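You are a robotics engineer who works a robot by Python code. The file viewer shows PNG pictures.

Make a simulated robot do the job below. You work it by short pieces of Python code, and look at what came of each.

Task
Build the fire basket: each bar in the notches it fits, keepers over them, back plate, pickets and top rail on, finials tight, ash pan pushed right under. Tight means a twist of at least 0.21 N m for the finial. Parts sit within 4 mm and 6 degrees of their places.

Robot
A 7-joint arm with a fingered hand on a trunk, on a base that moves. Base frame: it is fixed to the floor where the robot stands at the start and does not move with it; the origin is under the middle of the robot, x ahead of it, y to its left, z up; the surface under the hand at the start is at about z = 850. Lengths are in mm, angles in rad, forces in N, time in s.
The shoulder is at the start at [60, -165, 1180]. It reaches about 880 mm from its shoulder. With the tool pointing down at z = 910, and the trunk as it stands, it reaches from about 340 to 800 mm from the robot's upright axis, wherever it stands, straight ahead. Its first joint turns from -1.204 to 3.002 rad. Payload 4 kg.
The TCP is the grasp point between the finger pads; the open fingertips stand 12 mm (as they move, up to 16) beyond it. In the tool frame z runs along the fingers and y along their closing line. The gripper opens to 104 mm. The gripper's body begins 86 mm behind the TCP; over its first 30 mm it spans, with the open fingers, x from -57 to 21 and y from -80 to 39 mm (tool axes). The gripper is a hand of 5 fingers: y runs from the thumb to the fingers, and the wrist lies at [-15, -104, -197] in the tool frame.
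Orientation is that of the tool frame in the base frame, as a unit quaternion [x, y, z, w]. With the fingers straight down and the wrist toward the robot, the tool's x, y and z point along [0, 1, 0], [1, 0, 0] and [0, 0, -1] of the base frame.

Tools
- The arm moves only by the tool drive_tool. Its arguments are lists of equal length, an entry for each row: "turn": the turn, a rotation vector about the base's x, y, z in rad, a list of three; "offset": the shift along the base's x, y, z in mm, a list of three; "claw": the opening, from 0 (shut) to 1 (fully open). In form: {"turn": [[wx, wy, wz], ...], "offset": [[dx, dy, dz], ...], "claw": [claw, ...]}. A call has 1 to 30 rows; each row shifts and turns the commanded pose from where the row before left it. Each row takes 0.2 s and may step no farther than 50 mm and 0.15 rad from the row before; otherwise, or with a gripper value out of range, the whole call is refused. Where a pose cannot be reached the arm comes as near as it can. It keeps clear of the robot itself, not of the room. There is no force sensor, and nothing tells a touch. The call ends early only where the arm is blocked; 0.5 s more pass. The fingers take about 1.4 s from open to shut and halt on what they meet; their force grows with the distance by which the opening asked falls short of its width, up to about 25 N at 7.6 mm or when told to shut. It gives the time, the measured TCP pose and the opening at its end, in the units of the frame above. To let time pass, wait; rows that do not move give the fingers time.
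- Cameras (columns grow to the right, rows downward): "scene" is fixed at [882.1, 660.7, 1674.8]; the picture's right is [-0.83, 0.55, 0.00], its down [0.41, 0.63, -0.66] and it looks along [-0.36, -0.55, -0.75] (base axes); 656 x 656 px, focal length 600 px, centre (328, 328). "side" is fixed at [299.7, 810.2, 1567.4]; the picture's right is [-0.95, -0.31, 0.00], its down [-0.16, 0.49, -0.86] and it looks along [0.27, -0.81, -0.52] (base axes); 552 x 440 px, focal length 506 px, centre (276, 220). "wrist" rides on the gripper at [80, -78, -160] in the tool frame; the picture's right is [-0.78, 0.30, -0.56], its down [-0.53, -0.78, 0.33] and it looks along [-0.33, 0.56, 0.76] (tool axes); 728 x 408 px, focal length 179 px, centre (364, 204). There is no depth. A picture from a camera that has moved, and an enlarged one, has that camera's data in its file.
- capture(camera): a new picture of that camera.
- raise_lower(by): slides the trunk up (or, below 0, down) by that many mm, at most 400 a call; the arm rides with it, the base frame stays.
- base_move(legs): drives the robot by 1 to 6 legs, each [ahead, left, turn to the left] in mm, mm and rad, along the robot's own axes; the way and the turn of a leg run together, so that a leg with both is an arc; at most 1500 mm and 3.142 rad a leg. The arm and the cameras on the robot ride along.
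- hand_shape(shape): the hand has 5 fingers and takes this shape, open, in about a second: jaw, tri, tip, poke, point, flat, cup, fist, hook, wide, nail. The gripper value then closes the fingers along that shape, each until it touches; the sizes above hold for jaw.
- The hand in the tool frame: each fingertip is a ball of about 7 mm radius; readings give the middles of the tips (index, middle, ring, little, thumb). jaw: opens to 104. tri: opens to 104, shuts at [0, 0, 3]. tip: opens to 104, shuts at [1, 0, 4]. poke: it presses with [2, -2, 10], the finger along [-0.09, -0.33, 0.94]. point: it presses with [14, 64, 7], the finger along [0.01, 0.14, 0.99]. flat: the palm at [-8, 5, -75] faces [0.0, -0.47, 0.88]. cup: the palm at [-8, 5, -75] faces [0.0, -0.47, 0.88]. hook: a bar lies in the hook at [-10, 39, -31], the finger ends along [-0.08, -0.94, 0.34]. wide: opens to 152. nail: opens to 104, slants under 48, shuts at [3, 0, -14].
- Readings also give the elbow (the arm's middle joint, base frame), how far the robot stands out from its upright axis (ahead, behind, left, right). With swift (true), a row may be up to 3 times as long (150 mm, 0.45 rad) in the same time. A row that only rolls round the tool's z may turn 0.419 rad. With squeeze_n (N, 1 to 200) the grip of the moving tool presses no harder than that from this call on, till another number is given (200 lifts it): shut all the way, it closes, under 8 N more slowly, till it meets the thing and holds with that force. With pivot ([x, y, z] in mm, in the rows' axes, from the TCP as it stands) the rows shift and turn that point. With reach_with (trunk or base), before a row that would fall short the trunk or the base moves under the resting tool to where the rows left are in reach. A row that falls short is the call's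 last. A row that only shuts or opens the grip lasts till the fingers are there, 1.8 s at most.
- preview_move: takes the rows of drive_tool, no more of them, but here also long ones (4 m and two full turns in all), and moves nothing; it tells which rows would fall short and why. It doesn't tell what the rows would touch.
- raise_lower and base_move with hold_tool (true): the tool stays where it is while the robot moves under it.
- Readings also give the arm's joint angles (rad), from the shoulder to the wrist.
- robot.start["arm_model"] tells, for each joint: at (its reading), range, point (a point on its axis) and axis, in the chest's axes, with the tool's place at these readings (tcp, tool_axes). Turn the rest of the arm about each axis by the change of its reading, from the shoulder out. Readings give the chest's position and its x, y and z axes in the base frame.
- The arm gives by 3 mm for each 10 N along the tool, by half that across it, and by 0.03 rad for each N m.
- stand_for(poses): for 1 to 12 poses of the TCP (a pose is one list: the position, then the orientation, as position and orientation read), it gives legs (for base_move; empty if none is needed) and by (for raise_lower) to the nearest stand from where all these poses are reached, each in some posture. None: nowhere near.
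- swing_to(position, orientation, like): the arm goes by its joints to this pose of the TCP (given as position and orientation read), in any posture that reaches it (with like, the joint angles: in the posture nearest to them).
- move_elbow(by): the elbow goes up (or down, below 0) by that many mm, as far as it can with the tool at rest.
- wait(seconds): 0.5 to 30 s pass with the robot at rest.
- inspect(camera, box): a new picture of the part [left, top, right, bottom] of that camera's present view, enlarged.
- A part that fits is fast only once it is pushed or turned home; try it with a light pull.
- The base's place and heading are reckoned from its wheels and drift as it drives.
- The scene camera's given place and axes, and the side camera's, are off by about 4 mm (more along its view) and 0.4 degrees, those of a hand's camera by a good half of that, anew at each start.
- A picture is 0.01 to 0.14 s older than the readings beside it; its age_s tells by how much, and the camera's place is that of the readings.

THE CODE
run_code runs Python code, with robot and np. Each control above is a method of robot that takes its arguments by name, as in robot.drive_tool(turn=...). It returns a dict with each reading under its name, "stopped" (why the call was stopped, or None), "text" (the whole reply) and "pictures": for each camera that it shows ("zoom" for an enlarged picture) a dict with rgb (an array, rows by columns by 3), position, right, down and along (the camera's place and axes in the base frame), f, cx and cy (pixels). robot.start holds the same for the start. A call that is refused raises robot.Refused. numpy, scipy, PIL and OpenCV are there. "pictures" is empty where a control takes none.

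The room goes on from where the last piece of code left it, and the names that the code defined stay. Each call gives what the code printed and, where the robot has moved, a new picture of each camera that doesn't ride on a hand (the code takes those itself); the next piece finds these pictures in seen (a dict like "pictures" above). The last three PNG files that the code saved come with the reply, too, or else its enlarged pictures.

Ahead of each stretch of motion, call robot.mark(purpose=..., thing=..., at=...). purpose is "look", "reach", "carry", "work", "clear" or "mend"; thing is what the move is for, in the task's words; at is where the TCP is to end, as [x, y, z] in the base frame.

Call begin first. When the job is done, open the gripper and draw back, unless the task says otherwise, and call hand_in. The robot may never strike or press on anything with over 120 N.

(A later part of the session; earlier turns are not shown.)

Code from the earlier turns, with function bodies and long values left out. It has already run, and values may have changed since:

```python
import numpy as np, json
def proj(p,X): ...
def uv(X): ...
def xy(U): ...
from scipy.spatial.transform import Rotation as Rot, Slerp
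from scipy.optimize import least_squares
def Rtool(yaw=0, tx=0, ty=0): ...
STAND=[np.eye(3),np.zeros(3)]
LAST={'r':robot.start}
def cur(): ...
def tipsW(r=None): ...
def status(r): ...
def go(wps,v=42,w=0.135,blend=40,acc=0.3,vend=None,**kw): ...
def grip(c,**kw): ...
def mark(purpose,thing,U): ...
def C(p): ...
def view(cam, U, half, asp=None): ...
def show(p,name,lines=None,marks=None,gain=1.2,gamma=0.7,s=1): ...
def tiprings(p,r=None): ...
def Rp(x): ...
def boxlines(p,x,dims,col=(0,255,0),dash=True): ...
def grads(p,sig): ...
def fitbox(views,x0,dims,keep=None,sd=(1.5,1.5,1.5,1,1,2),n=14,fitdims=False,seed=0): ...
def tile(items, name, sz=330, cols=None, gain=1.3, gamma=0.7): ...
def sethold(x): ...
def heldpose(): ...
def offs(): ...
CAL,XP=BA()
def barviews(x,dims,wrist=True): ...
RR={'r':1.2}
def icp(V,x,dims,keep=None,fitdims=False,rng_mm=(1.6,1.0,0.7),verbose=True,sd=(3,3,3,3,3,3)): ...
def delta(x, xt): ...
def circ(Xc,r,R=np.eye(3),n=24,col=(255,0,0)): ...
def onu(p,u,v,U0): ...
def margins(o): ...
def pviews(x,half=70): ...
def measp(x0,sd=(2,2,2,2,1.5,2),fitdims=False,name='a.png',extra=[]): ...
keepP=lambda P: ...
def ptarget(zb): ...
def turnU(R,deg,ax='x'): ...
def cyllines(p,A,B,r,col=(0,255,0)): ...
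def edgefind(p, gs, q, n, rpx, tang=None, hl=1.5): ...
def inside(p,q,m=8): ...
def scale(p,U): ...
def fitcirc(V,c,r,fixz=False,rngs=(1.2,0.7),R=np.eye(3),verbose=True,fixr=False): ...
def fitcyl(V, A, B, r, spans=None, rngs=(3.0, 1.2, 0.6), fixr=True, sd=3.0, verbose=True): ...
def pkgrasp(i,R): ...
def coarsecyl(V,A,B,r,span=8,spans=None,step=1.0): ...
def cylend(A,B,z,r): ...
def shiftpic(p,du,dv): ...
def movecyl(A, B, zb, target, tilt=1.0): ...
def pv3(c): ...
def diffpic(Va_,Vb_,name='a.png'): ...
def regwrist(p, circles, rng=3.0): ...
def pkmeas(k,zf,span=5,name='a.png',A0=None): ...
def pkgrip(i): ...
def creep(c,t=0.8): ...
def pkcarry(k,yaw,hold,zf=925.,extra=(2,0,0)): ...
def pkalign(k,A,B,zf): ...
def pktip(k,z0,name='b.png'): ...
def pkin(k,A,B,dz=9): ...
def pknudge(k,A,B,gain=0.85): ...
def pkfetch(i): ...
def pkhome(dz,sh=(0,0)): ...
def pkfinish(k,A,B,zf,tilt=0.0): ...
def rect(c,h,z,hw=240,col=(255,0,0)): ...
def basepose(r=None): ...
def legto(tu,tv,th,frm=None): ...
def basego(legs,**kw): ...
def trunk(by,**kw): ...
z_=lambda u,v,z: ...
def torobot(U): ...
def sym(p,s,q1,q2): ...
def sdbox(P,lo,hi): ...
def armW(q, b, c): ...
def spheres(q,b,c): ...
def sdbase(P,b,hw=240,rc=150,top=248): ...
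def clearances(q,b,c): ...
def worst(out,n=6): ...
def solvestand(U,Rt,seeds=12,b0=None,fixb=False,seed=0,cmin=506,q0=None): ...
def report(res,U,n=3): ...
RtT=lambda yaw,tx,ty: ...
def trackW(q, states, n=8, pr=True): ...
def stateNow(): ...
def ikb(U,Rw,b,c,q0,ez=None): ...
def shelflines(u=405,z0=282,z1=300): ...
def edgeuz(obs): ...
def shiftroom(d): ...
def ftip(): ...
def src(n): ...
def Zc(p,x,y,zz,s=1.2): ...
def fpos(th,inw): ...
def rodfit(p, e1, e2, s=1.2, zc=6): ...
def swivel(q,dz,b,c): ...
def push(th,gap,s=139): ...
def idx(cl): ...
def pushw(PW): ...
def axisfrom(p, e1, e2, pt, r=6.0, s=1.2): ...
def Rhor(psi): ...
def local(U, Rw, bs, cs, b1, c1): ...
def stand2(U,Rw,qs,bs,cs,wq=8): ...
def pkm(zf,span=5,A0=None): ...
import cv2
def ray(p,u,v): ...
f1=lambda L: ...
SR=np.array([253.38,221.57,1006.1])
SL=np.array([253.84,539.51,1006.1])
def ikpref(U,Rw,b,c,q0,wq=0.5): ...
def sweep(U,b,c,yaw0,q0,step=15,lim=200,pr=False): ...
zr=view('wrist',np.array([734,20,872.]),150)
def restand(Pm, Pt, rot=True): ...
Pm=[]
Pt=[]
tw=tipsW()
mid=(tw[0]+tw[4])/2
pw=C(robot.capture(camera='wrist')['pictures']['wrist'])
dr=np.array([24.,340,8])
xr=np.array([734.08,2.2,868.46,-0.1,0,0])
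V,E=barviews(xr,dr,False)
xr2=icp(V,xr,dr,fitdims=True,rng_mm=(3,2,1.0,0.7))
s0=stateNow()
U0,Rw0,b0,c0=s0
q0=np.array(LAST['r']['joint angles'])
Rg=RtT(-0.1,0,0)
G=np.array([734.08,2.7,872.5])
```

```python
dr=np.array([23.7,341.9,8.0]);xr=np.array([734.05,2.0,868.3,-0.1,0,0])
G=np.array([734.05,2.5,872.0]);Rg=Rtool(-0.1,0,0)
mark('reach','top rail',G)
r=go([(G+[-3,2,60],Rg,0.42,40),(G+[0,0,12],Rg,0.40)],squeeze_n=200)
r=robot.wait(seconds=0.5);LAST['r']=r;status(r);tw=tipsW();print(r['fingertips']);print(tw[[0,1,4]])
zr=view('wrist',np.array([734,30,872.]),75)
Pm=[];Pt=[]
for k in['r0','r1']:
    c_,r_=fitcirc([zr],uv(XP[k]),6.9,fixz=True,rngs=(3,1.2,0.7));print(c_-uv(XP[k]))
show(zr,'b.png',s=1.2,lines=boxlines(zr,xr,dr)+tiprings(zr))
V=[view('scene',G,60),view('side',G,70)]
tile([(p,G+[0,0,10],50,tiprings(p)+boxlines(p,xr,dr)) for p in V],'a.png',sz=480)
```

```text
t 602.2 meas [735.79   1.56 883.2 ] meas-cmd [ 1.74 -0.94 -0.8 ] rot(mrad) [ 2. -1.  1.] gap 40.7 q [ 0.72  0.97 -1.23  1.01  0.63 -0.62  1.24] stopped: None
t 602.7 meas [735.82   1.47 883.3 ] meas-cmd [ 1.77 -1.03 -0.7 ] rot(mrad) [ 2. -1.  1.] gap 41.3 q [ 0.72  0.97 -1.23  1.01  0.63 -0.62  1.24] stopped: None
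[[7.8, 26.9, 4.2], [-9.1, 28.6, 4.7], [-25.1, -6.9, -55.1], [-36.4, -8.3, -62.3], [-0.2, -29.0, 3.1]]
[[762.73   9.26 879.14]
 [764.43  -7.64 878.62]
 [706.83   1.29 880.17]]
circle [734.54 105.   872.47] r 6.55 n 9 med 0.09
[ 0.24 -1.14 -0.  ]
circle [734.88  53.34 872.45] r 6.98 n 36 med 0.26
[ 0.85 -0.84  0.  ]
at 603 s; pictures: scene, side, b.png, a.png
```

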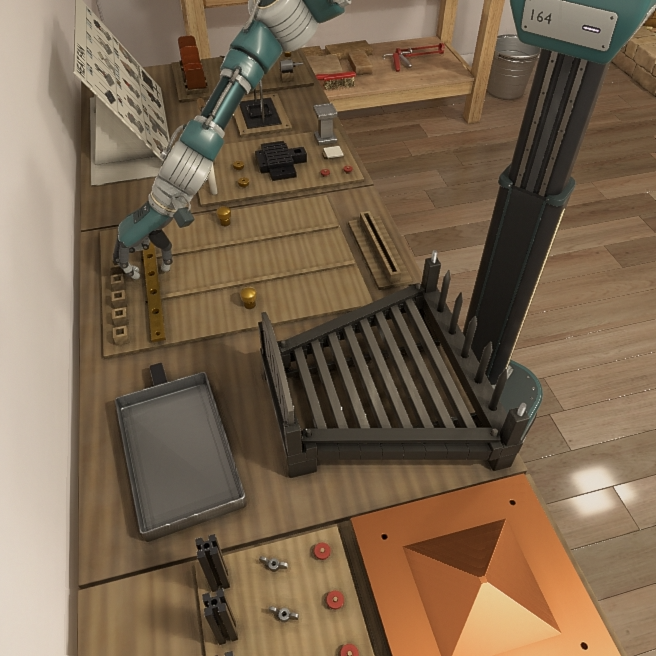

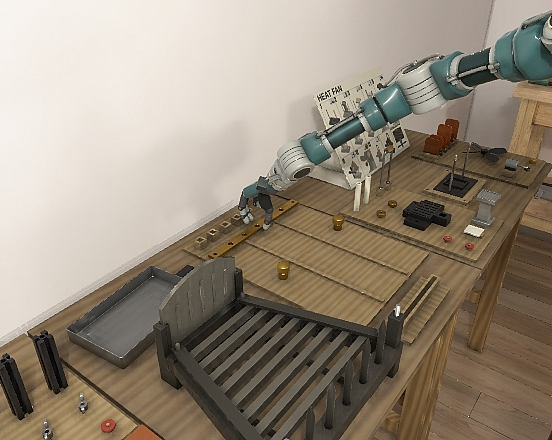

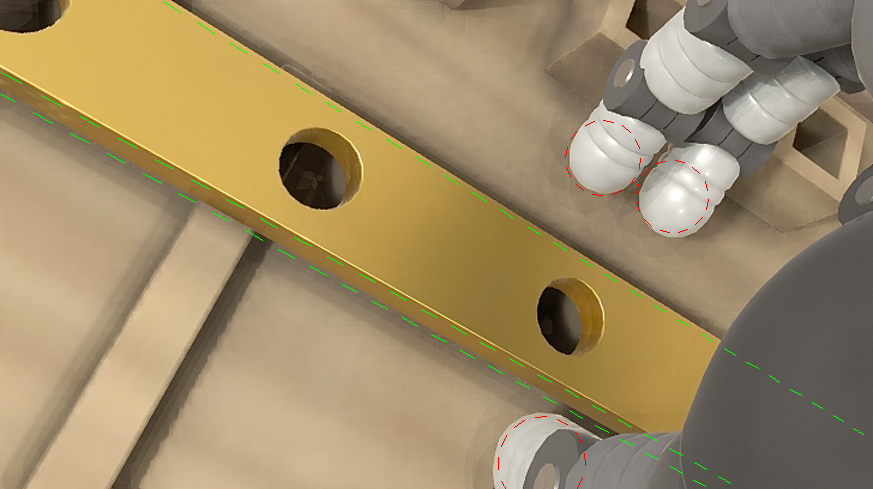

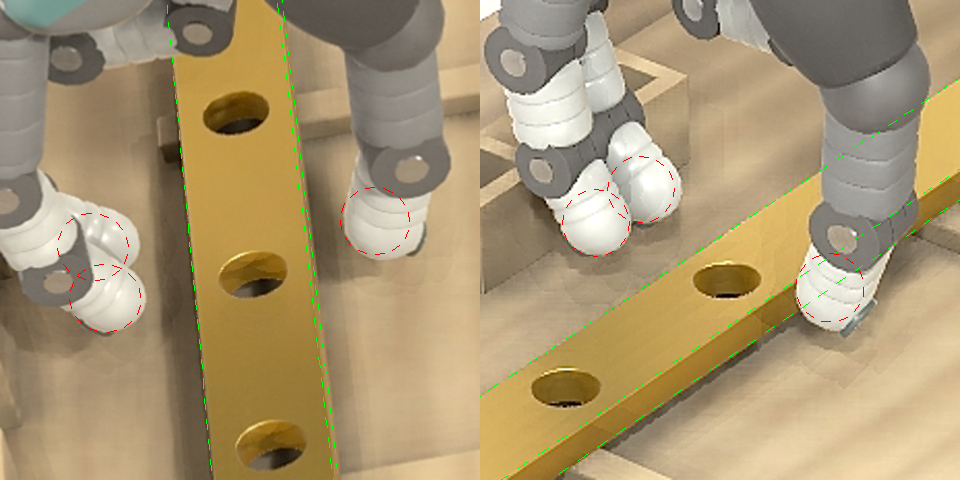

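```python
U0,_=cur()
r=go([(U0+[-0.7,0.2,-11.2],None,0.36)],v=7,acc=0.6,vend=0.8)
print(tipsW()[[0,1,4]])
r=grip(0.13)
r=robot.wait(seconds=0.6);LAST['r']=r;status(r);print(r['fingertips']);print(tipsW()[[0,1,4]])
U0,_=cur()
mark('carry','top rail',np.array([253.6,381,991.]))
r=go([(U0+[0,0,22],None,None)],v=12)
r=robot.wait(seconds=0.5);LAST['r']=r;status(r);print(r['fingertips'])
def measr(x0,name='a.png',sd=(2,2,2,2.5,2,3),half=26,extra=None):
    RR['r']=0.5
    V,E=barviews(x0,dr,False)
    x=fitbox(V,x0,dr,None,sd=sd,n=12);x=icp(V,x,dr);R=Rp(x)
    H=[x[:3]+R@[0,s*159,4] for s in(1,-1)];items=[]
    for j,p in enumerate(V):
        L=boxlines(p,x,dr)+circ(H[j%2],4.68,R)+circ([SL,SR][j%2],3.6,col=(255,0,255))
        items.append((p,H[j%2],half,L))
    tile(items,name,sz=300,cols=4,gain=1.3);return x
x=measr(xr+[0,0,20,0,0,0]);sethold(x)
```

```text
t 603.7 meas [733.72   2.3  872.1 ] meas-cmd [ 0.37 -0.4  -0.7 ] rot(mrad) [ 2. -1.  1.] gap 38.0 q [ 0.71  0.94 -1.23  0.97  0.62 -0.59  1.24] stopped: None
[[760.32   9.39 867.74]
 [759.71  -7.21 868.31]
 [706.42   2.52 868.97]]
t 605.0 meas [733.84   2.24 871.8 ] meas-cmd [ 0.49 -0.46 -1.  ] rot(mrad) [ 2. -1.  1.] gap 19.6 q [ 0.71  0.94 -1.23  0.97  0.62 -0.59  1.24] stopped: None
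t 605.6 meas [733.96   2.49 871.9 ] meas-cmd [ 0.61 -0.21 -0.9 ] rot(mrad) [ 2. -1.  1.] gap 19.8 q [ 0.71  0.94 -1.23  0.97  0.62 -0.59  1.24] stopped: None
[[7.5, 16.9, 3.7], [-9.9, 16.8, 3.5], [-25.5, -5.3, -64.9], [-36.9, -5.5, -70.1], [-0.2, -16.8, 1.8]]
[[750.87   9.99 868.23]
 [750.76  -7.41 868.4 ]
 [717.17   2.31 870.08]]
t 607.1 meas [734.     1.23 895.1 ] meas-cmd [ 0.65 -1.47  0.3 ] rot(mrad) [ 2. -1.  1.] gap 19.4 q [ 0.72  1.   -1.21  1.06  0.62 -0.65  1.24] stopped: None
t 607.6 meas [734.09   1.26 895.  ] meas-cmd [ 0.74 -1.44  0.2 ] rot(mrad) [ 2. -1.  1.] gap 19.4 q [ 0.72  1.   -1.21  1.06  0.62 -0.65  1.24] stopped: None
[[8.7, 16.7, 3.5], [-9.0, 16.9, 4.1], [-24.4, -4.7, -66.7], [-36.9, -5.5, -70.1], [1.5, -15.5, 3.1]]
fit [733.58   1.69 889.81  -0.57   0.75  -0.7 ] score 126.4 of 143 others [(126.4, 0.0), (126.4, 0.0), (126.4, 0.0), (126.4, 0.0)]
icp [733.45   1.72 890.08  -0.6    0.78  -0.04]  n 133 med 0.25 out 5
in hand [ 0.45 -0.65  4.92]
at 608 s; pictures: scene, side, a.png
```

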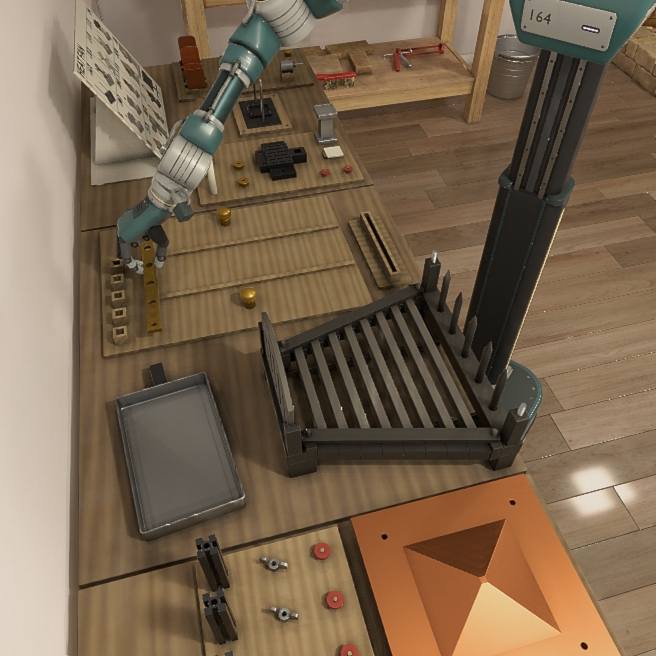

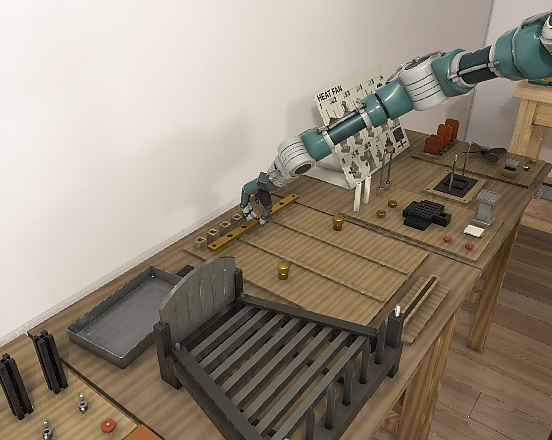

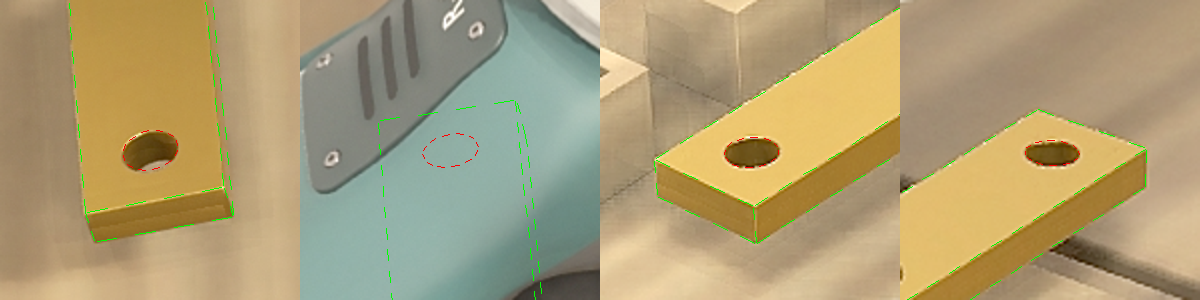

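```python
XT=np.array([253.6,380.54,1023.0,-0.083,0,0])
U,R=delta(x,XT);print(U)
r=go([(np.array([705,6,950.]),None,None,40),(np.array([520,55,990.]),None,None,80),(np.array([385,235,1045.]),R,None,80),(U+[12,-8,16],R,None,14),(U,R,None)],v=36,acc=0.25)
r=robot.wait(seconds=0.6);LAST['r']=r;status(r);print(r['fingertips'],r['elbow'])
x=measr(heldpose(),sd=(3,3,2,2,2,3))
def holes_r(x):
    R=Rp(x);return [x[:3]+R@[0,s*159,-4] for s in(1,-1)]
H=holes_r(x);print('left-stud',H[0]-SL,'right-stud',H[1]-SR)
```

```text
[ 253.5   381.58 1027.7 ]
t 613.6 meas [ 253.06  382.38 1028.5 ] meas-cmd [-0.44  0.79  0.8 ] rot(mrad) [ 1. -2. -1.] gap 19.3 q [ 1.16  0.07 -1.73  1.73  0.69 -1.94  2.33] stopped: None
t 614.2 meas [ 253.    382.25 1028.5 ] meas-cmd [-0.5   0.67  0.8 ] rot(mrad) [ 1. -2. -1.] gap 19.3 q [ 1.16  0.07 -1.73  1.73  0.69 -1.94  2.33] stopped: None
[[7.8, 17.3, 3.2], [-9.0, 16.9, 4.1], [-24.4, -4.7, -66.7], [-36.9, -5.5, -70.1], [-0.2, -16.6, 2.9]] [387.6, -5.2, 1268.2]
fit [ 253.18  380.64 1022.28   -0.47   -0.41   -0.47] score 84.0 of 91 others [(84.0, 0.0), (83.9, 0.1), (71.4, 3.2), (68.6, 3.6)]
icp [ 253.15  380.63 1022.42   -0.5    -0.38    0.21]  n 88 med 0.36 out 0
left-stud [ 0.68  0.09 11.28] right-stud [-1.63  0.04 13.37]
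at 614 s; pictures: scene, side, a.png
```

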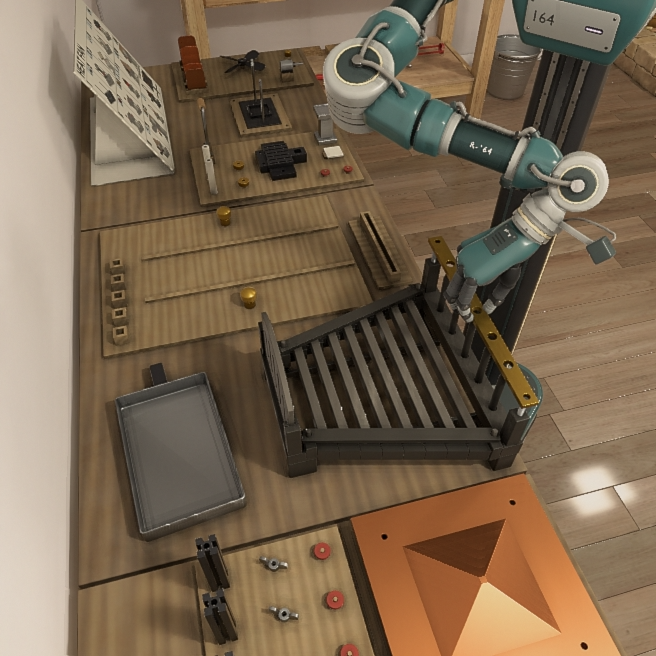

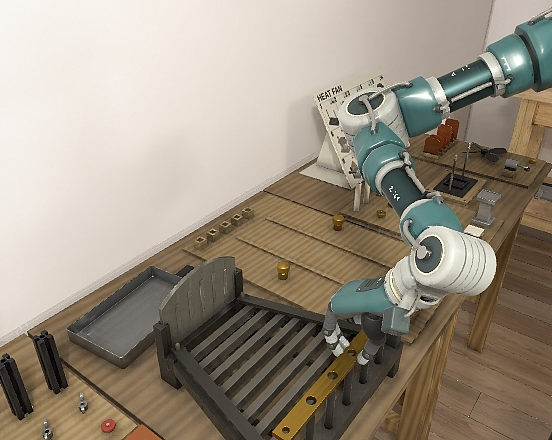

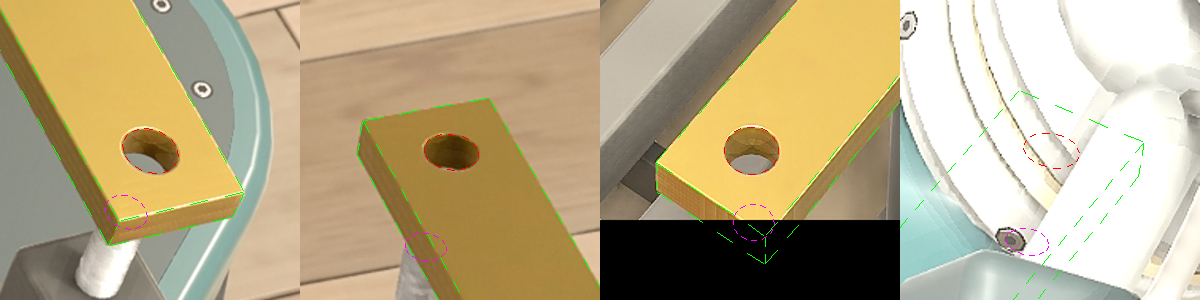

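```python
XT=np.array([253.6,380.54,1012.9,-0.083,-0.38,0.1])
U,R=delta(x,XT)
r=go([(U,R,None)],v=3.5,w=0.01,acc=0.5,vend=0.8)
r=robot.wait(seconds=0.6);LAST['r']=r;status(r);print(r['fingertips'])
x=measr(XT,sd=(1.5,1.5,1.5,1,1,2))
H=holes_r(x);print('left-stud',H[0]-SL,'right-stud',H[1]-SR)
```

```text
t 615.4 meas [ 252.74  380.03 1018.9 ] meas-cmd [-1.19 -1.47  0.72] rot(mrad) [0. 3. 5.] gap 19.3 q [ 1.15  0.07 -1.74  1.72  0.67 -1.92  2.33] stopped: None
t 616.0 meas [ 252.58  380.18 1019.  ] meas-cmd [-1.35 -1.31  0.82] rot(mrad) [0. 3. 5.] gap 19.3 q [ 1.15  0.07 -1.74  1.72  0.67 -1.92  2.33] stopped: None
[[7.8, 17.3, 3.2], [-9.0, 16.9, 4.1], [-24.4, -4.7, -66.7], [-36.9, -5.5, -70.1], [-0.2, -16.6, 2.9]]
fit [ 252.42  379.24 1012.48    0.2    -0.47   -0.05] score 78.8 of 88 others [(78.8, 0.0), (78.8, 0.0), (69.9, 2.0), (59.9, 1.9)]
icp [ 252.41  379.22 1012.6     0.18   -0.42    0.34]  n 83 med 0.35 out 0
left-stud [-1.95 -1.33  1.32] right-stud [-0.51 -1.38  3.67]
at 616 s; pictures: scene, side, a.png
```

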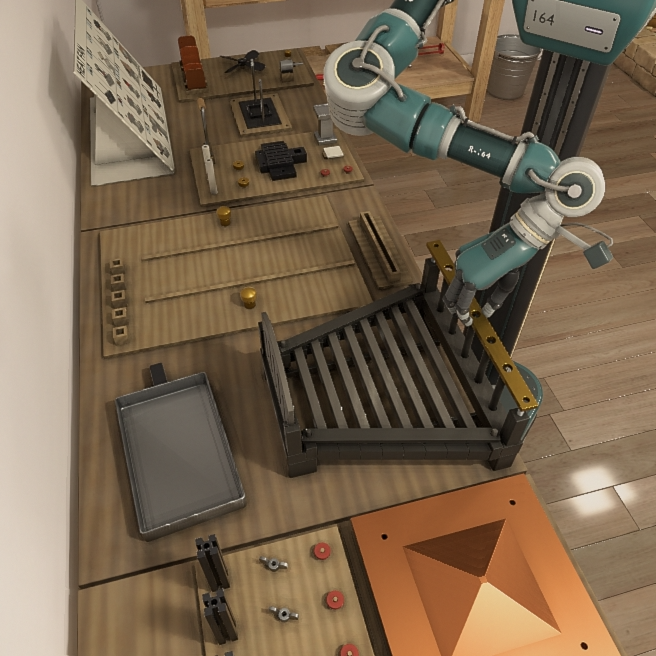

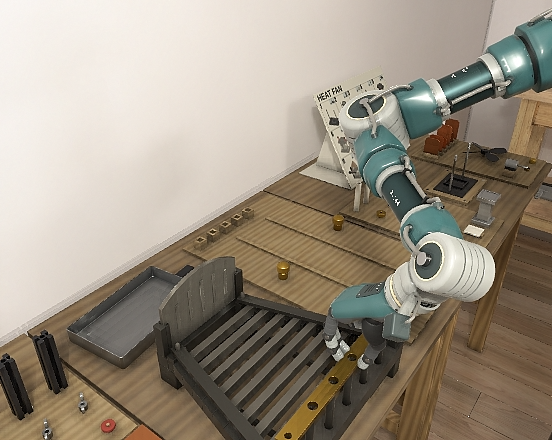

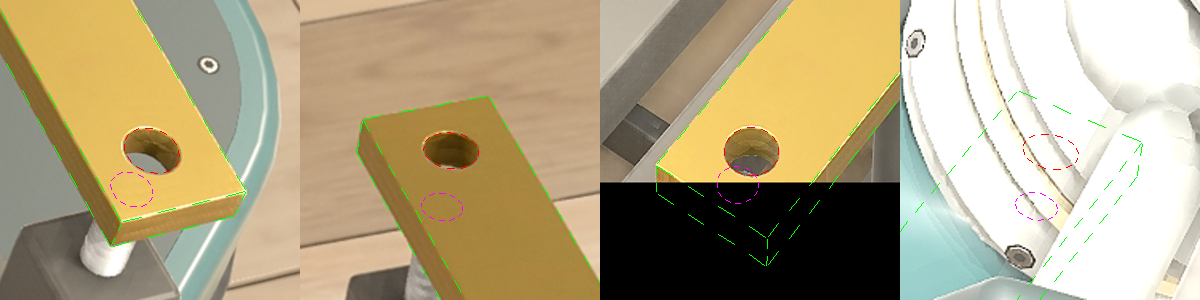

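```python
XT=np.array([253.6,380.54,1012.3,-0.083,-0.42,0.3])
U,R=delta(x,XT)
r=go([(U,R,None)],v=1.2,w=0.004,acc=0.8,vend=1)
r=robot.wait(seconds=0.6);LAST['r']=r;status(r);print(r['fingertips'])
x=measr(XT,sd=(1.2,1.2,1.2,0.7,0.7,2))
H=holes_r(x);print('left-stud',H[0]-SL,'right-stud',H[1]-SR)
```

```text
t 616.7 meas [ 255.31  381.17 1017.9 ] meas-cmd [ 0.18 -1.64  0.01] rot(mrad) [0. 4. 9.] gap 19.3 q [ 1.15  0.07 -1.74  1.72  0.67 -1.92  2.33] stopped: None
t 617.3 meas [ 255.72  381.21 1017.9 ] meas-cmd [ 0.59 -1.6   0.01] rot(mrad) [0. 4. 9.] gap 19.3 q [ 1.15  0.07 -1.74  1.72  0.67 -1.92  2.33] stopped: None
[[7.8, 17.3, 3.2], [-9.0, 16.9, 4.1], [-24.4, -4.7, -66.7], [-36.9, -5.5, -70.1], [-0.2, -16.6, 2.9]]
fit [ 254.01  380.09 1011.83    0.17   -0.42    0.12] score 77.6 of 85 others [(77.6, 0.0), (77.6, 0.0), (77.6, 0.0), (77.6, 0.0)]
icp [ 254.01  380.09 1011.93    0.15   -0.38    0.39]  n 80 med 0.38 out 1
left-stud [-0.26 -0.45  0.77] right-stud [ 1.01 -0.51  2.89]
at 617 s; pictures: scene, side, a.png
```

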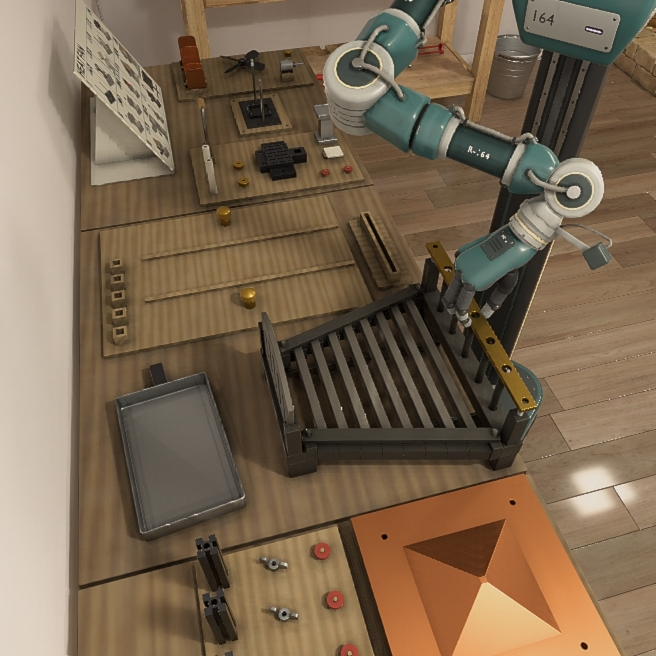

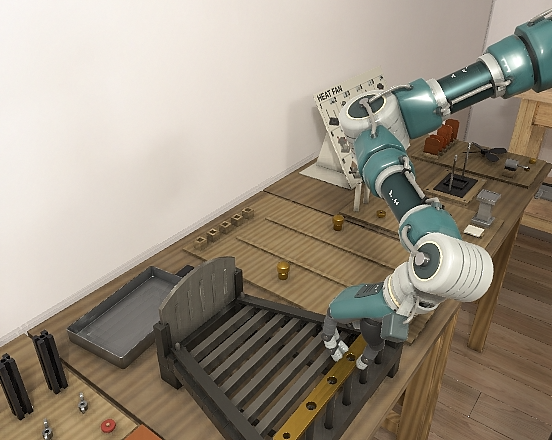

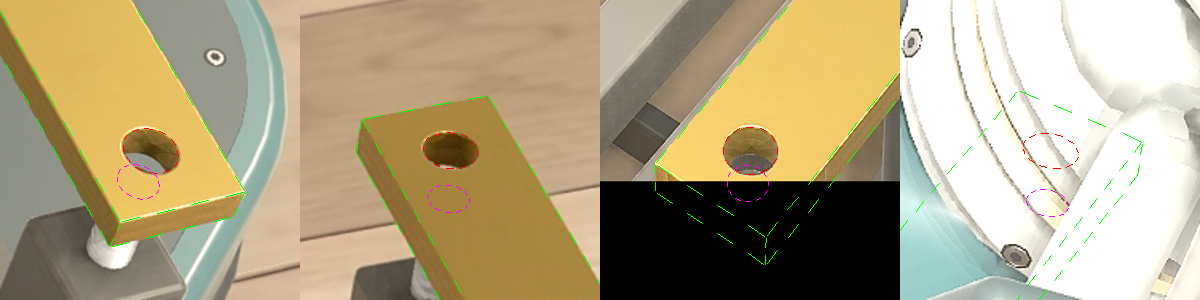

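```python
U,R=cur();d0_=offs()[0]
R2=turnU(R,-0.15,'z')
r=go([(U+[-0.2,0.3,-2.2],R2,None,0.5),(U+[-0.4,0.3,-8],R2,None)],v=2,w=0.004,acc=0.8,vend=1)
r=robot.wait(seconds=0.5);LAST['r']=r;status(r);print('extra give',offs()[0]-d0_,r['fingertips'])
x=measr(x+[0,0,-8,0,0,0],sd=(1.2,1.2,2.5,0.7,1.5,2))
H=holes_r(x);print('left-stud',H[0]-SL,'right-stud',H[1]-SR)
```

```text
t 618.9 meas [ 255.62  381.18 1010.1 ] meas-cmd [ 0.89 -1.93  0.21] rot(mrad) [-4.  2.  2.] gap 19.3 q [ 1.13  0.07 -1.75  1.7   0.66 -1.91  2.33] stopped: None
t 619.4 meas [ 255.66  381.08 1010.1 ] meas-cmd [ 0.93 -2.02  0.21] rot(mrad) [-4.  2.  2.] gap 19.3 q [ 1.13  0.07 -1.75  1.7   0.66 -1.91  2.33] stopped: None
extra give [ 0.34 -0.43  0.2 ] [[7.8, 17.3, 3.2], [-9.0, 16.9, 4.1], [-24.4, -4.7, -66.7], [-36.9, -5.5, -70.1], [-0.2, -16.6, 2.9]]
fit [ 253.81  380.61 1003.67   -0.08   -0.59   -0.24] score 77.3 of 83 others [(77.3, 0.0), (77.3, 0.0), (77.3, 0.0), (77.3, 0.0)]
icp [ 253.79  380.62 1003.82   -0.11   -0.56    0.45]  n 79 med 0.31 out 0
left-stud [ 0.22  0.06 -7.83] right-stud [ 0.08  0.02 -4.72]
at 619 s; pictures: scene, side, a.png
```

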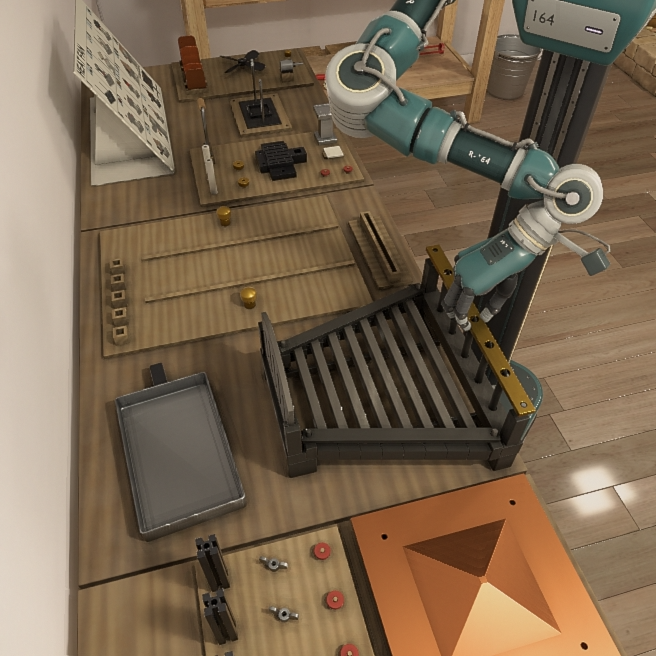

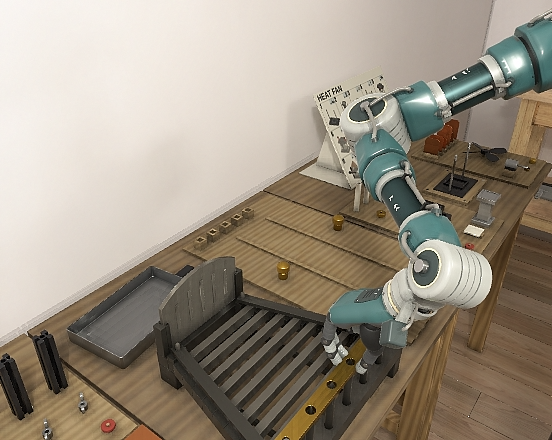

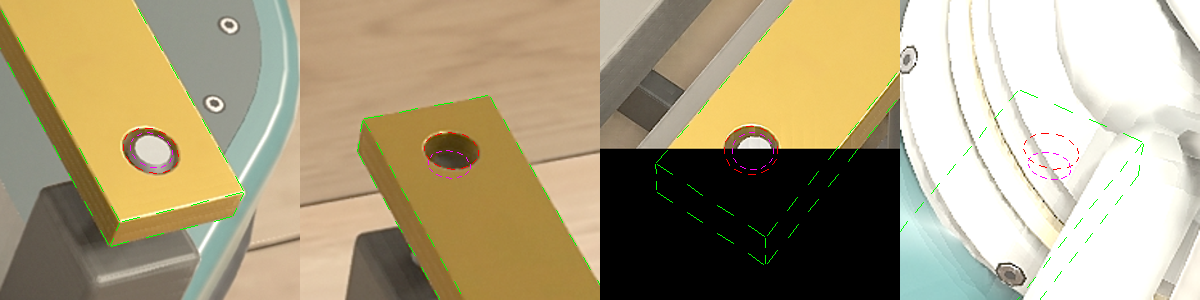

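```python
U,R=cur();d0_=offs()[0]
R2=turnU(R,0.5,'x')
r=go([(U+[-0.4,0.2,-17.6],R2,None)],v=5,w=0.004,acc=0.5,vend=0.7)
r=robot.wait(seconds=0.5);LAST['r']=r;status(r);print('extra give',offs()[0]-d0_,r['fingertips'])
x=measr(np.array([253.6,380.54,987,-0.08,0,0]),sd=(1.2,1.2,2.5,0.7,1.0,2))
H=holes_r(x);print('left-stud',H[0]-SL,'right-stud',H[1]-SR)
FIN=[np.array([563.5,121.3,858.2]),np.array([571.3,-129,858.2])]
VF=[[view(cn,f+[0,0,22],30) for cn in('scene','side')] for f in FIN]
tile([(p,f+[0,0,22],34,circ(f,11)+circ(f+[0,0,30],15.5)) for f,V in zip(FIN,VF) for p in V],'b.png',sz=420,cols=2)
```

```text
t 620.9 meas [254.63 383.05 992.9 ] meas-cmd [ 0.29 -0.26  0.61] rot(mrad) [-2. -1.  2.] gap 19.3 q [ 1.1   0.07 -1.77  1.67  0.62 -1.88  2.33] stopped: None
t 621.4 meas [254.69 382.86 992.9 ] meas-cmd [ 0.36 -0.45  0.61] rot(mrad) [-2. -1.  2.] gap 19.3 q [ 1.1   0.07 -1.77  1.67  0.62 -1.88  2.33] stopped: None
extra give [-0.56  1.58  0.4 ] [[7.8, 17.3, 3.2], [-9.0, 16.9, 4.1], [-24.4, -4.7, -66.7], [-36.9, -5.5, -70.1], [-0.2, -16.6, 2.9]]
fit [253.79 381.23 987.81  -0.1   -0.12   0.43] score 72.6 of 80 others [(72.6, 0.0), (72.6, 0.0), (72.6, 0.0), (72.6, 0.0)]
icp [253.81 381.37 987.92  -0.14  -0.03   0.73]  n 78 med 0.25 out 1
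left-stud [  0.3    0.86 -22.27] right-stud [ -0.01   0.8  -22.09]
at 621 s; pictures: scene, side, a.png, b.png
```

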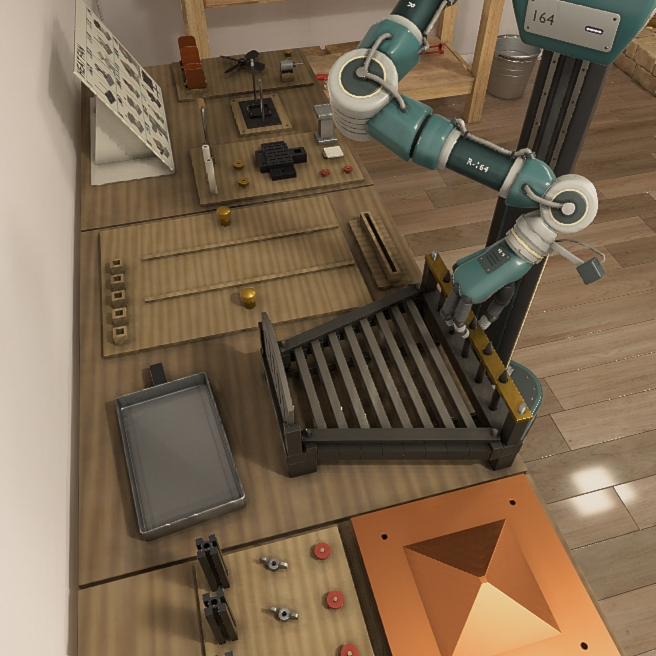

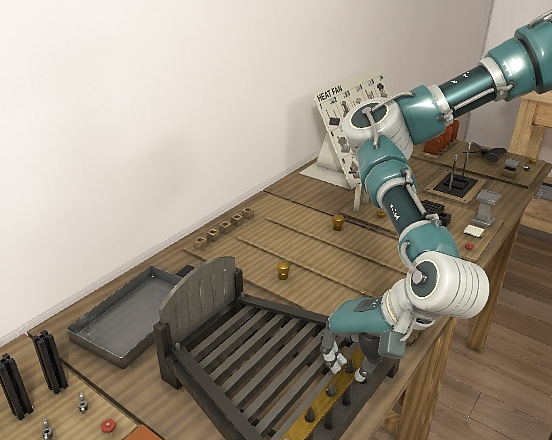

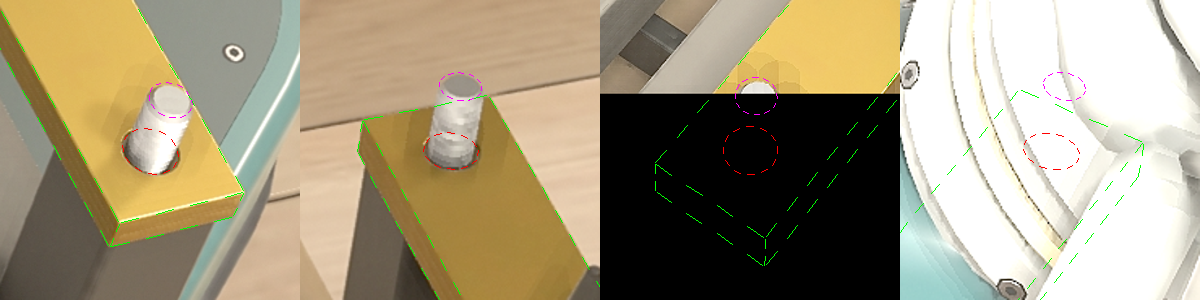

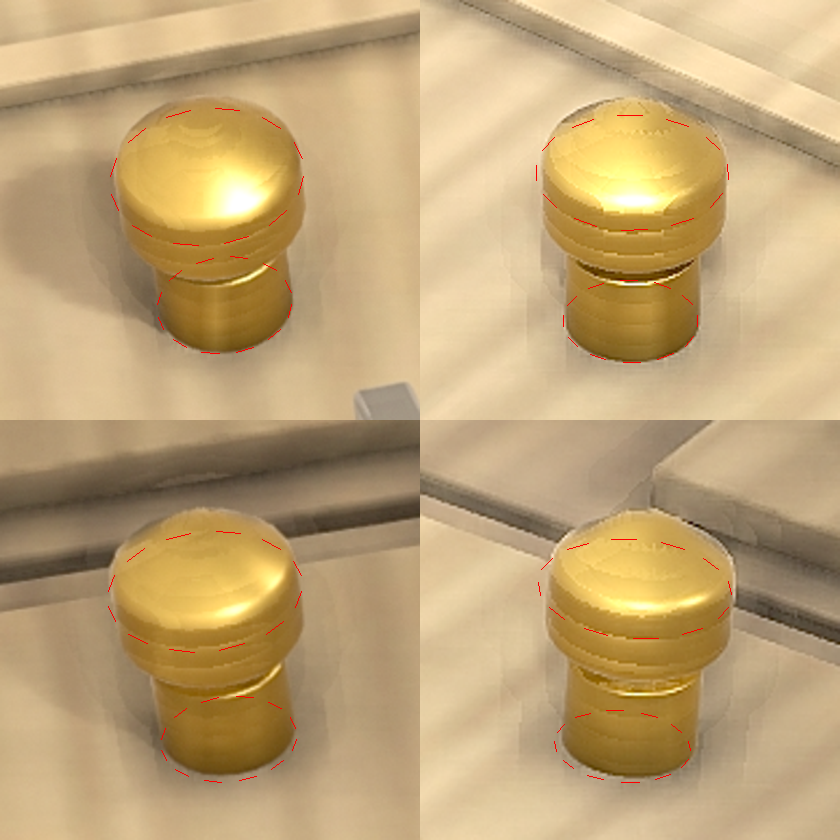

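```python
PROF=[(10.3,0),(11,0.7),(11,15.3),(10.3,16),(8,18),(12,21.5),(15,24.2),(15,35.2),(12.5,38.8),(7,42.3),(0,44)]
def finsil(p,c,R=np.eye(3)):
    # outline of the finial with its base's middle at c, as pixel polygons (base, cap)
    from scipy.spatial import ConvexHull
    out=[];t=np.linspace(0,2*np.pi,48,endpoint=False)
    for part in(PROF[:4],PROF[5:]):
        P=np.concatenate([np.c_[r*np.cos(t),r*np.sin(t),np.full(48,h)] for r,h in part])@R.T+c;q=proj(p,xy(P));hl=ConvexHull(q).vertices;out.append((q[hl],P[hl]))
    return out
def finlines(p,c,R=np.eye(3),col=(0,255,0)):
    L=[]
    for q,P in finsil(p,c,R):
        for i in range(len(P)):
            if i%2==0 or np.linalg.norm(P[i]-P[i-1])>5: L.append((xy(P[i-1]),xy(P[i]),col))
    return L
def fitfin(V,c,fixz=True,rngs=(3,1.5,0.8),parts=(0,1),tilt=False,verbose=True):
    y=np.r_[c,0,0].astype(float);y0=y.copy();G=[grads(p,1.0) for p in V];Rr=lambda y:Rot.from_rotvec([y[3]*0.01745,y[4]*0.01745,0]).as_matrix()
    for rm in rngs:
        M=[];R=Rr(y)
        for p,gs in zip(V,G):
            S=finsil(p,y[:3],R);s=scale(p,y[:3]);cap=S[1][0].astype(np.float32)
            for k in parts:
                q,P=S[k]
                for i in range(len(q)):
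                    e_=q[i]-q[i-1];ln=np.linalg.norm(e_);n=np.array([-e_[1],e_[0]])/ln
                    for f in (np.arange(max(1,int(ln/s/1.5)))+.5)/max(1,int(ln/s/1.5)):
                        qq=q[i-1]+e_*f
                        if not inside(p,qq) or (k==0 and cv2.pointPolygonTest(cap,(float(qq[0]),float(qq[1])),True)>-s): continue
                        e=edgefind(p,gs,qq,n,rm*s+.5)
                        if e: M.append((p,R.T@(P[i-1]+(P[i]-P[i-1])*f-y[:3]),e[0],n,s,min(1,e[1]/0.08)))
        f=lambda y:np.r_[[(proj(p,xy(y[:3]+Rr(y)@P))-q)@n/s*w/0.25 for p,P,q,n,s,w in M],(y[:2]-y0[:2])*0.2,(y[2]-y0[2])*(100 if fixz else 0.2),y[3:]*(0.4 if tilt else 100)]
        s_=least_squares(f,y,loss='cauchy');y=s_.x
    if verbose: print('finial',y.round(2),'n',len(M),'med %.2f'%np.median(np.abs(s_.fun[:len(M)])))
    return y[:3],Rr(y)
FIN=[fitfin(V,f)[0] for V,f in zip(VF,FIN)]
tile([(p,f+[0,0,22],34,finlines(p,f)) for f,V in zip(FIN,VF) for p in V],'b.png',sz=420,cols=2)
s0=stateNow();U0,Rw0,b0,c0=s0;q0=np.array(LAST['r']['joint angles'])
lo,hi,res=sweep(SR+[0,0,22],b0,c0,90,np.array([0.9,0.6,-1.5,1.9,0.2,-1.4,1.0]),pr=True);print(lo,hi)
```

```text
finial [563.02 121.61 858.2   -0.    -0.  ] n 141 med 1.04
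finial [ 571.   -130.24  858.2     0.     -0.  ] n 158 med 1.45
75 [ 0.8   0.92 -1.54  2.4   0.28 -1.13  1.01] [ 413. -152. 1255.]
105 [ 1.03  0.99 -1.69  2.3   0.74 -0.74  0.37] [ 433. -154. 1303.]
135 [ 1.18  0.93 -1.76  2.14  1.42 -0.71 -0.55] [ 446. -127. 1322.]
165 [ 1.19  0.8  -1.71  1.98  1.78 -0.99 -1.2 ] [ 451.  -85. 1314.]
195 [ 1.23  0.64 -1.72  1.85  1.87 -1.29 -1.62] [ 451.  -29. 1312.]
225 [ 1.28  0.48 -1.77  1.78  1.85 -1.53 -1.97] [ 443.   26. 1316.]
255 [ 1.32  0.35 -1.85  1.79  1.75 -1.7  -2.29] [ 431.   70. 1324.]
285 [ 1.44  0.22 -2.02  1.87  1.64 -1.71 -2.6 ] [ 418.  113. 1359.]
75 285
at 621 s; pictures: b.png
```

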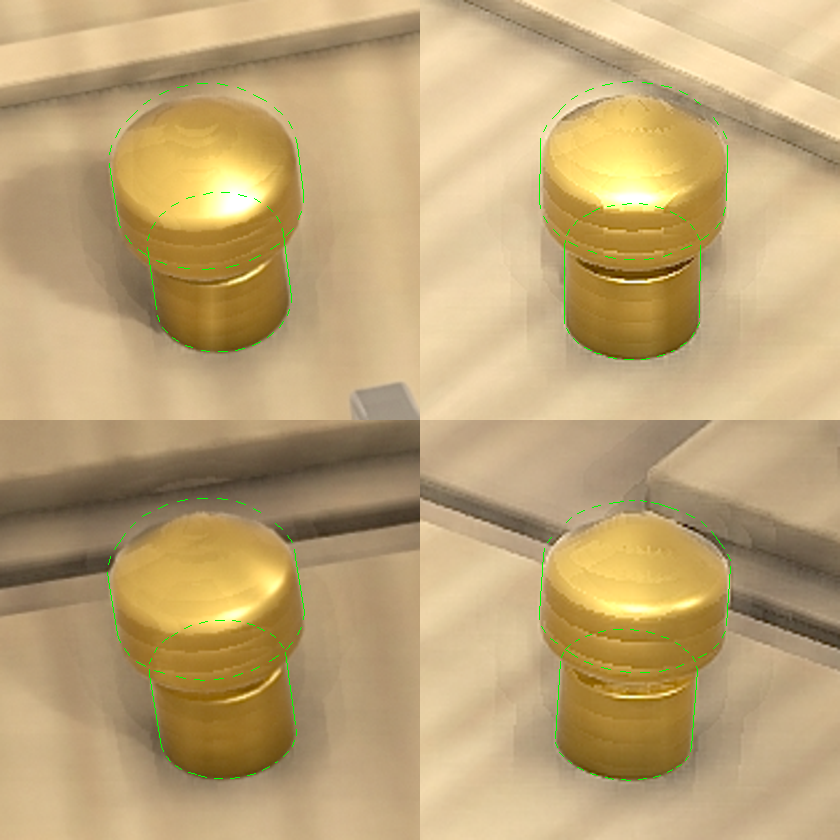

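```python
PROF=[(10.3,0),(11,0.7),(11,15.3),(10.3,16),(8,17),(11,18.8),(15,21.6),(15,31.5),(13.3,35),(8,39.6),(0,42.2)]
FIN=[fitfin(V,f)[0] for V,f in zip(VF,FIN)]
tile([(p,f+[0,0,22],34,finlines(p,f)) for f,V in zip(FIN,VF) for p in V],'b.png',sz=330,cols=4)
Gf=FIN[1]+[0,0,26.5+3.3]
sts=[s0]+[(np.array(u,float),RtT(y,0,0),b0,c0) for u,y in [(U0+[0,0,45],0),([400,320,1050],15),([510,80,1020],55),(Gf+[0,0,50],85),(Gf,85),(Gf+[0,0,60],85),([430,60,1030],170),(SR+[20,-10,60],245),(SR+[0,0,30],255)]]
out=trackW(q0,sts,n=5)
```

```text
finial [563.15 121.56 858.2   -0.     0.  ] n 183 med 0.96
finial [ 571.11 -130.2   858.2    -0.     -0.  ] n 203 med 1.32
[ 254.  383. 1037.] q [ 1.16  0.08 -1.71  1.74  0.68 -1.95  2.32] err 0.0 jm 0.06 |q6| 1.88 elbow [ 370.  138. 1271.] {'hand-frame': 8, 'base-legR': 53, 'cam-frame': 119, 'wrist-frame': 122}
[ 400.  320. 1050.] q [ 1.3   0.55 -1.77  1.93  0.62 -1.56  1.94] err 0.0 jm 0.12 |q6| 1.56 elbow [ 450.    5. 1326.] {'hand-frame': 47, 'base-legR': 53, 'wrist-frame': 143, 'cam-frame': 145}
[ 510.   80. 1020.] q [ 1.42  1.43 -2.06  2.    0.72 -0.47  0.81] err 0.0 jm 0.39 |q6| 0.47 elbow [ 386. -273. 1391.] {'hand-frame': 45, 'base-legR': 53, 'cam-frame': 135, 'wrist-frame': 143}
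[ 571. -130.  938.] q [ 0.7   1.48 -1.57  1.25  2.83 -0.7  -1.92] err 0.0 jm 0.03 |q6| 0.25 elbow [ 365. -292. 1369.] {'base-legR': 53, 'hand-slab': 76, 'hand-frame': 128, 'wrist-slab': 168}
[ 571. -130.  888.] q [ 0.44  1.34 -1.32  1.09  2.83 -0.72 -1.98] err 0.0 jm 0.03 |q6| 0.70 elbow [ 368. -277. 1325.] {'hand-slab': 26, 'base-legR': 53, 'wrist-slab': 118, 'cam-slab': 121}
[ 571. -130.  948.] q [ 0.49  1.5  -1.31  1.28  2.76 -0.71 -1.86] err 0.0 jm 0.04 |q6| 0.71 elbow [ 360. -298. 1372.] {'hand-slab': 38, 'base-legR': 53, 'wrist-slab': 130, 'cam-slab': 133}
[ 430.   60. 1030.] q [ 0.89  1.2  -1.27  1.72  1.92 -1.45 -1.9 ] err 0.0 jm 0.33 |q6| 0.83 elbow [ 410. -222. 1325.] {'base-legR': 53, 'hand-slab': 102, 'hand-frame': 108, 'wrist-frame': 180}
[ 273.  212. 1066.] q [ 1.12  0.48 -1.48  1.84  1.69 -1.94 -2.14] err 0.0 jm 0.07 |q6| 1.56 elbow [ 431.   18. 1276.] {'base-legR': 53, 'hand-frame': 69, 'wrist-frame': 146, 'fore-frame': 160}
[ 253.  222. 1036.] q [ 1.1   0.38 -1.56  1.8   1.59 -1.94 -2.25] err 0.0 jm 0.06 |q6| 1.94 elbow [ 417.   45. 1262.] {'hand-frame': 43, 'base-legR': 53, 'wrist-frame': 135, 'cam-frame': 138}
at 621 s; pictures: b.png
```

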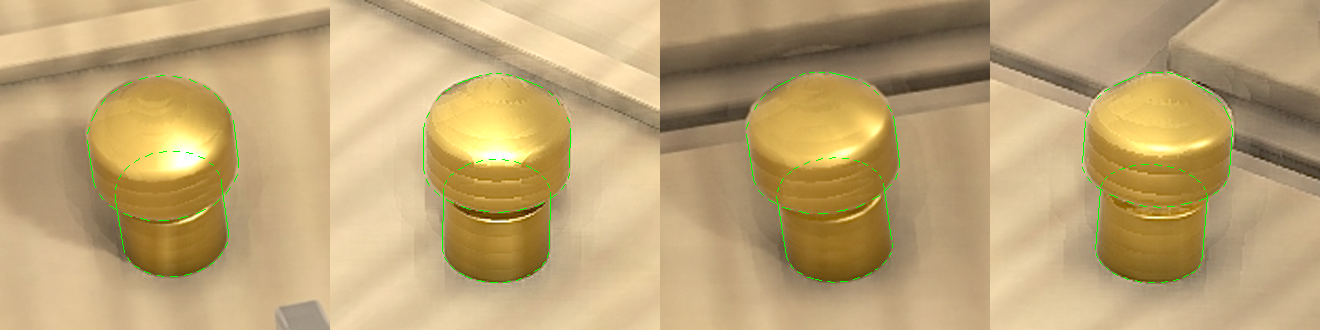

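```python
sts=[s0]+[(np.array(u,float),RtT(y,0,0),b0,c0) for u,y in [(U0+[0,0,45],0),([400,300,1045],0),([510,60,1000],0),(Gf+[0,0,50],0),(Gf,0),(Gf+[0,0,60],0),([420,110,1030],35),([310,200,1060],105),(SR+[5,0,55],170),(SR+[0,0,35],235)]]
out=trackW(q0,sts,n=5)
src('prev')
```

```text
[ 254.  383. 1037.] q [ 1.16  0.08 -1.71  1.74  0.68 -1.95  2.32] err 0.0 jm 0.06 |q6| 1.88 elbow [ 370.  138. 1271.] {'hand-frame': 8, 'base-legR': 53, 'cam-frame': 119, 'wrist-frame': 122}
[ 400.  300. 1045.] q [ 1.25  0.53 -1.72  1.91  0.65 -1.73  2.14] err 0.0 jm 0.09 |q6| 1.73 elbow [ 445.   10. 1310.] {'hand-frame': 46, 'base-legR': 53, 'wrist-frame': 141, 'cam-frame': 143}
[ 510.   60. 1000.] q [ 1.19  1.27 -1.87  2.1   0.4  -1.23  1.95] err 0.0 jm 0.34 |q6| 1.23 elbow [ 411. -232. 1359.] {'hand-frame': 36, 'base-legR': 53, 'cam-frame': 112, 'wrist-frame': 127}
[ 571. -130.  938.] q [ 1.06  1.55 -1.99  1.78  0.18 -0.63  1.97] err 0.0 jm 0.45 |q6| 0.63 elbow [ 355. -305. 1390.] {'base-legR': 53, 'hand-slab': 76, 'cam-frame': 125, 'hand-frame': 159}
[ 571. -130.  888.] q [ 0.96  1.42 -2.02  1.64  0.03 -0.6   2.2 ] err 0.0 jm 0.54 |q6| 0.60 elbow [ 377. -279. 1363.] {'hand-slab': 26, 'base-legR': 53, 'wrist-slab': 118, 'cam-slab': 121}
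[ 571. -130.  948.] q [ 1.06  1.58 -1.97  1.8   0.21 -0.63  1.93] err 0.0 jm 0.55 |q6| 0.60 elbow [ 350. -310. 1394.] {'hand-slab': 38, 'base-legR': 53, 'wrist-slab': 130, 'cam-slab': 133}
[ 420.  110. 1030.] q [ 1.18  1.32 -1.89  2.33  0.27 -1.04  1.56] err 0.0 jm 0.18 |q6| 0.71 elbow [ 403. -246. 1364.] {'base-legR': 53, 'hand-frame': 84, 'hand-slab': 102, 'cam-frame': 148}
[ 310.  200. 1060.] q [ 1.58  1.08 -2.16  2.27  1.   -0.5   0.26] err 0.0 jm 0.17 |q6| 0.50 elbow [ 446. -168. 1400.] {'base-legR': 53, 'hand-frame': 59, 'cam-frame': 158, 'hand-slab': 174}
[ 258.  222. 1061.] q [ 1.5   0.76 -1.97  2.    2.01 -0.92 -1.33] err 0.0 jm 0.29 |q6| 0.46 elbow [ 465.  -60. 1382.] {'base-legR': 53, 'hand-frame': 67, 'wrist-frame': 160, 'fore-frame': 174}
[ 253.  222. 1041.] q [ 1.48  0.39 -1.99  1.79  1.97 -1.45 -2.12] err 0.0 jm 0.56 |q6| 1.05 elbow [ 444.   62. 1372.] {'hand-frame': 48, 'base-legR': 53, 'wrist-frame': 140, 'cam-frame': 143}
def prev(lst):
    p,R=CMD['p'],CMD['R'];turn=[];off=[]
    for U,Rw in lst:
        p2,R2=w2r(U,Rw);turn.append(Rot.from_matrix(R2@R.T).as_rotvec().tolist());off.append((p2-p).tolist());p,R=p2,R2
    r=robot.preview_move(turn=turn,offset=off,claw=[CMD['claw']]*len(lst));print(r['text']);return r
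at 621 s; pictures: none, as the robot has not moved
```

```python
U0,R0_=cur()
mark('clear','top rail',U0+[0,0,45])
r=grip(0.34)
mark('reach','finial',Gf)
Rg=Rtool(0,0,0);Gf=FIN[1]+[1.0,0.6,26.5+3.4]
r=go([(U0+[0,0,52],None,0.40,22),(np.array([400,300,1045.]),Rg,0.46,80),(np.array([520,40,995.]),Rg,0.46,80),(Gf+[-3,4,62],Rg,0.46,34),(Gf+[0,0,12],Rg,0.46)])
r=robot.wait(seconds=0.5);LAST['r']=r;status(r);tw=tipsW();print(r['fingertips'],r['elbow']);print(tw[[0,1,4]])
zw=view('wrist',FIN[1]+[0,0,30],45)
cw,_=fitfin([zw],FIN[1],parts=(1,))
show(zw,'b.png',s=1.2,lines=finlines(zw,cw)+tiprings(zw))
x=measr(np.array([253.6,380.54,987,-0.08,0,0]),sd=(1.2,1.2,1.5,0.7,1.0,2))
```

```text
t 622.9 meas [255.22 383.48 992.  ] meas-cmd [ 0.88  0.17 -0.29] rot(mrad) [-2. -1.  2.] gap 36.0 q [ 1.1   0.07 -1.77  1.66  0.62 -1.87  2.33] stopped: None
t 628.5 meas [ 572.89 -130.65  900.3 ] meas-cmd [ 0.78 -1.05  0.2 ] rot(mrad) [1. 2. 2.] gap 47.2 q [ 1.06  1.45 -2.1   1.69  0.04 -0.62  2.17] stopped: None
t 629.0 meas [ 573.74 -131.83  898.5 ] meas-cmd [ 1.64 -2.23 -1.6 ] rot(mrad) [1. 2. 2.] gap 47.2 q [ 1.06  1.45 -2.1   1.69  0.04 -0.61  2.17] stopped: None
[[9.0, 29.6, 4.0], [-7.9, 31.4, 3.5], [-24.4, -7.4, -55.5], [-35.3, -8.0, -62.1], [-1.2, -30.6, 2.4]] [253.6, -402.7, 1373.2]
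[[ 603.32 -122.76  894.46]
 [ 605.15 -139.66  894.94]
 [ 543.14 -133.1   896.15]]
finial [ 570.9  -129.62  858.2    -0.     -0.  ] n 57 med 0.75
fit [253.65 381.19 987.61  -0.18  -0.05   0.12] score 109.4 of 121 others [(109.4, 0.0), (109.4, 0.0), (109.4, 0.0), (109.4, 0.0)]
icp [253.74 381.28 987.8   -0.17  -0.01   0.22]  n 124 med 0.32 out 1
at 629 s; pictures: scene, side, b.png, a.png
```

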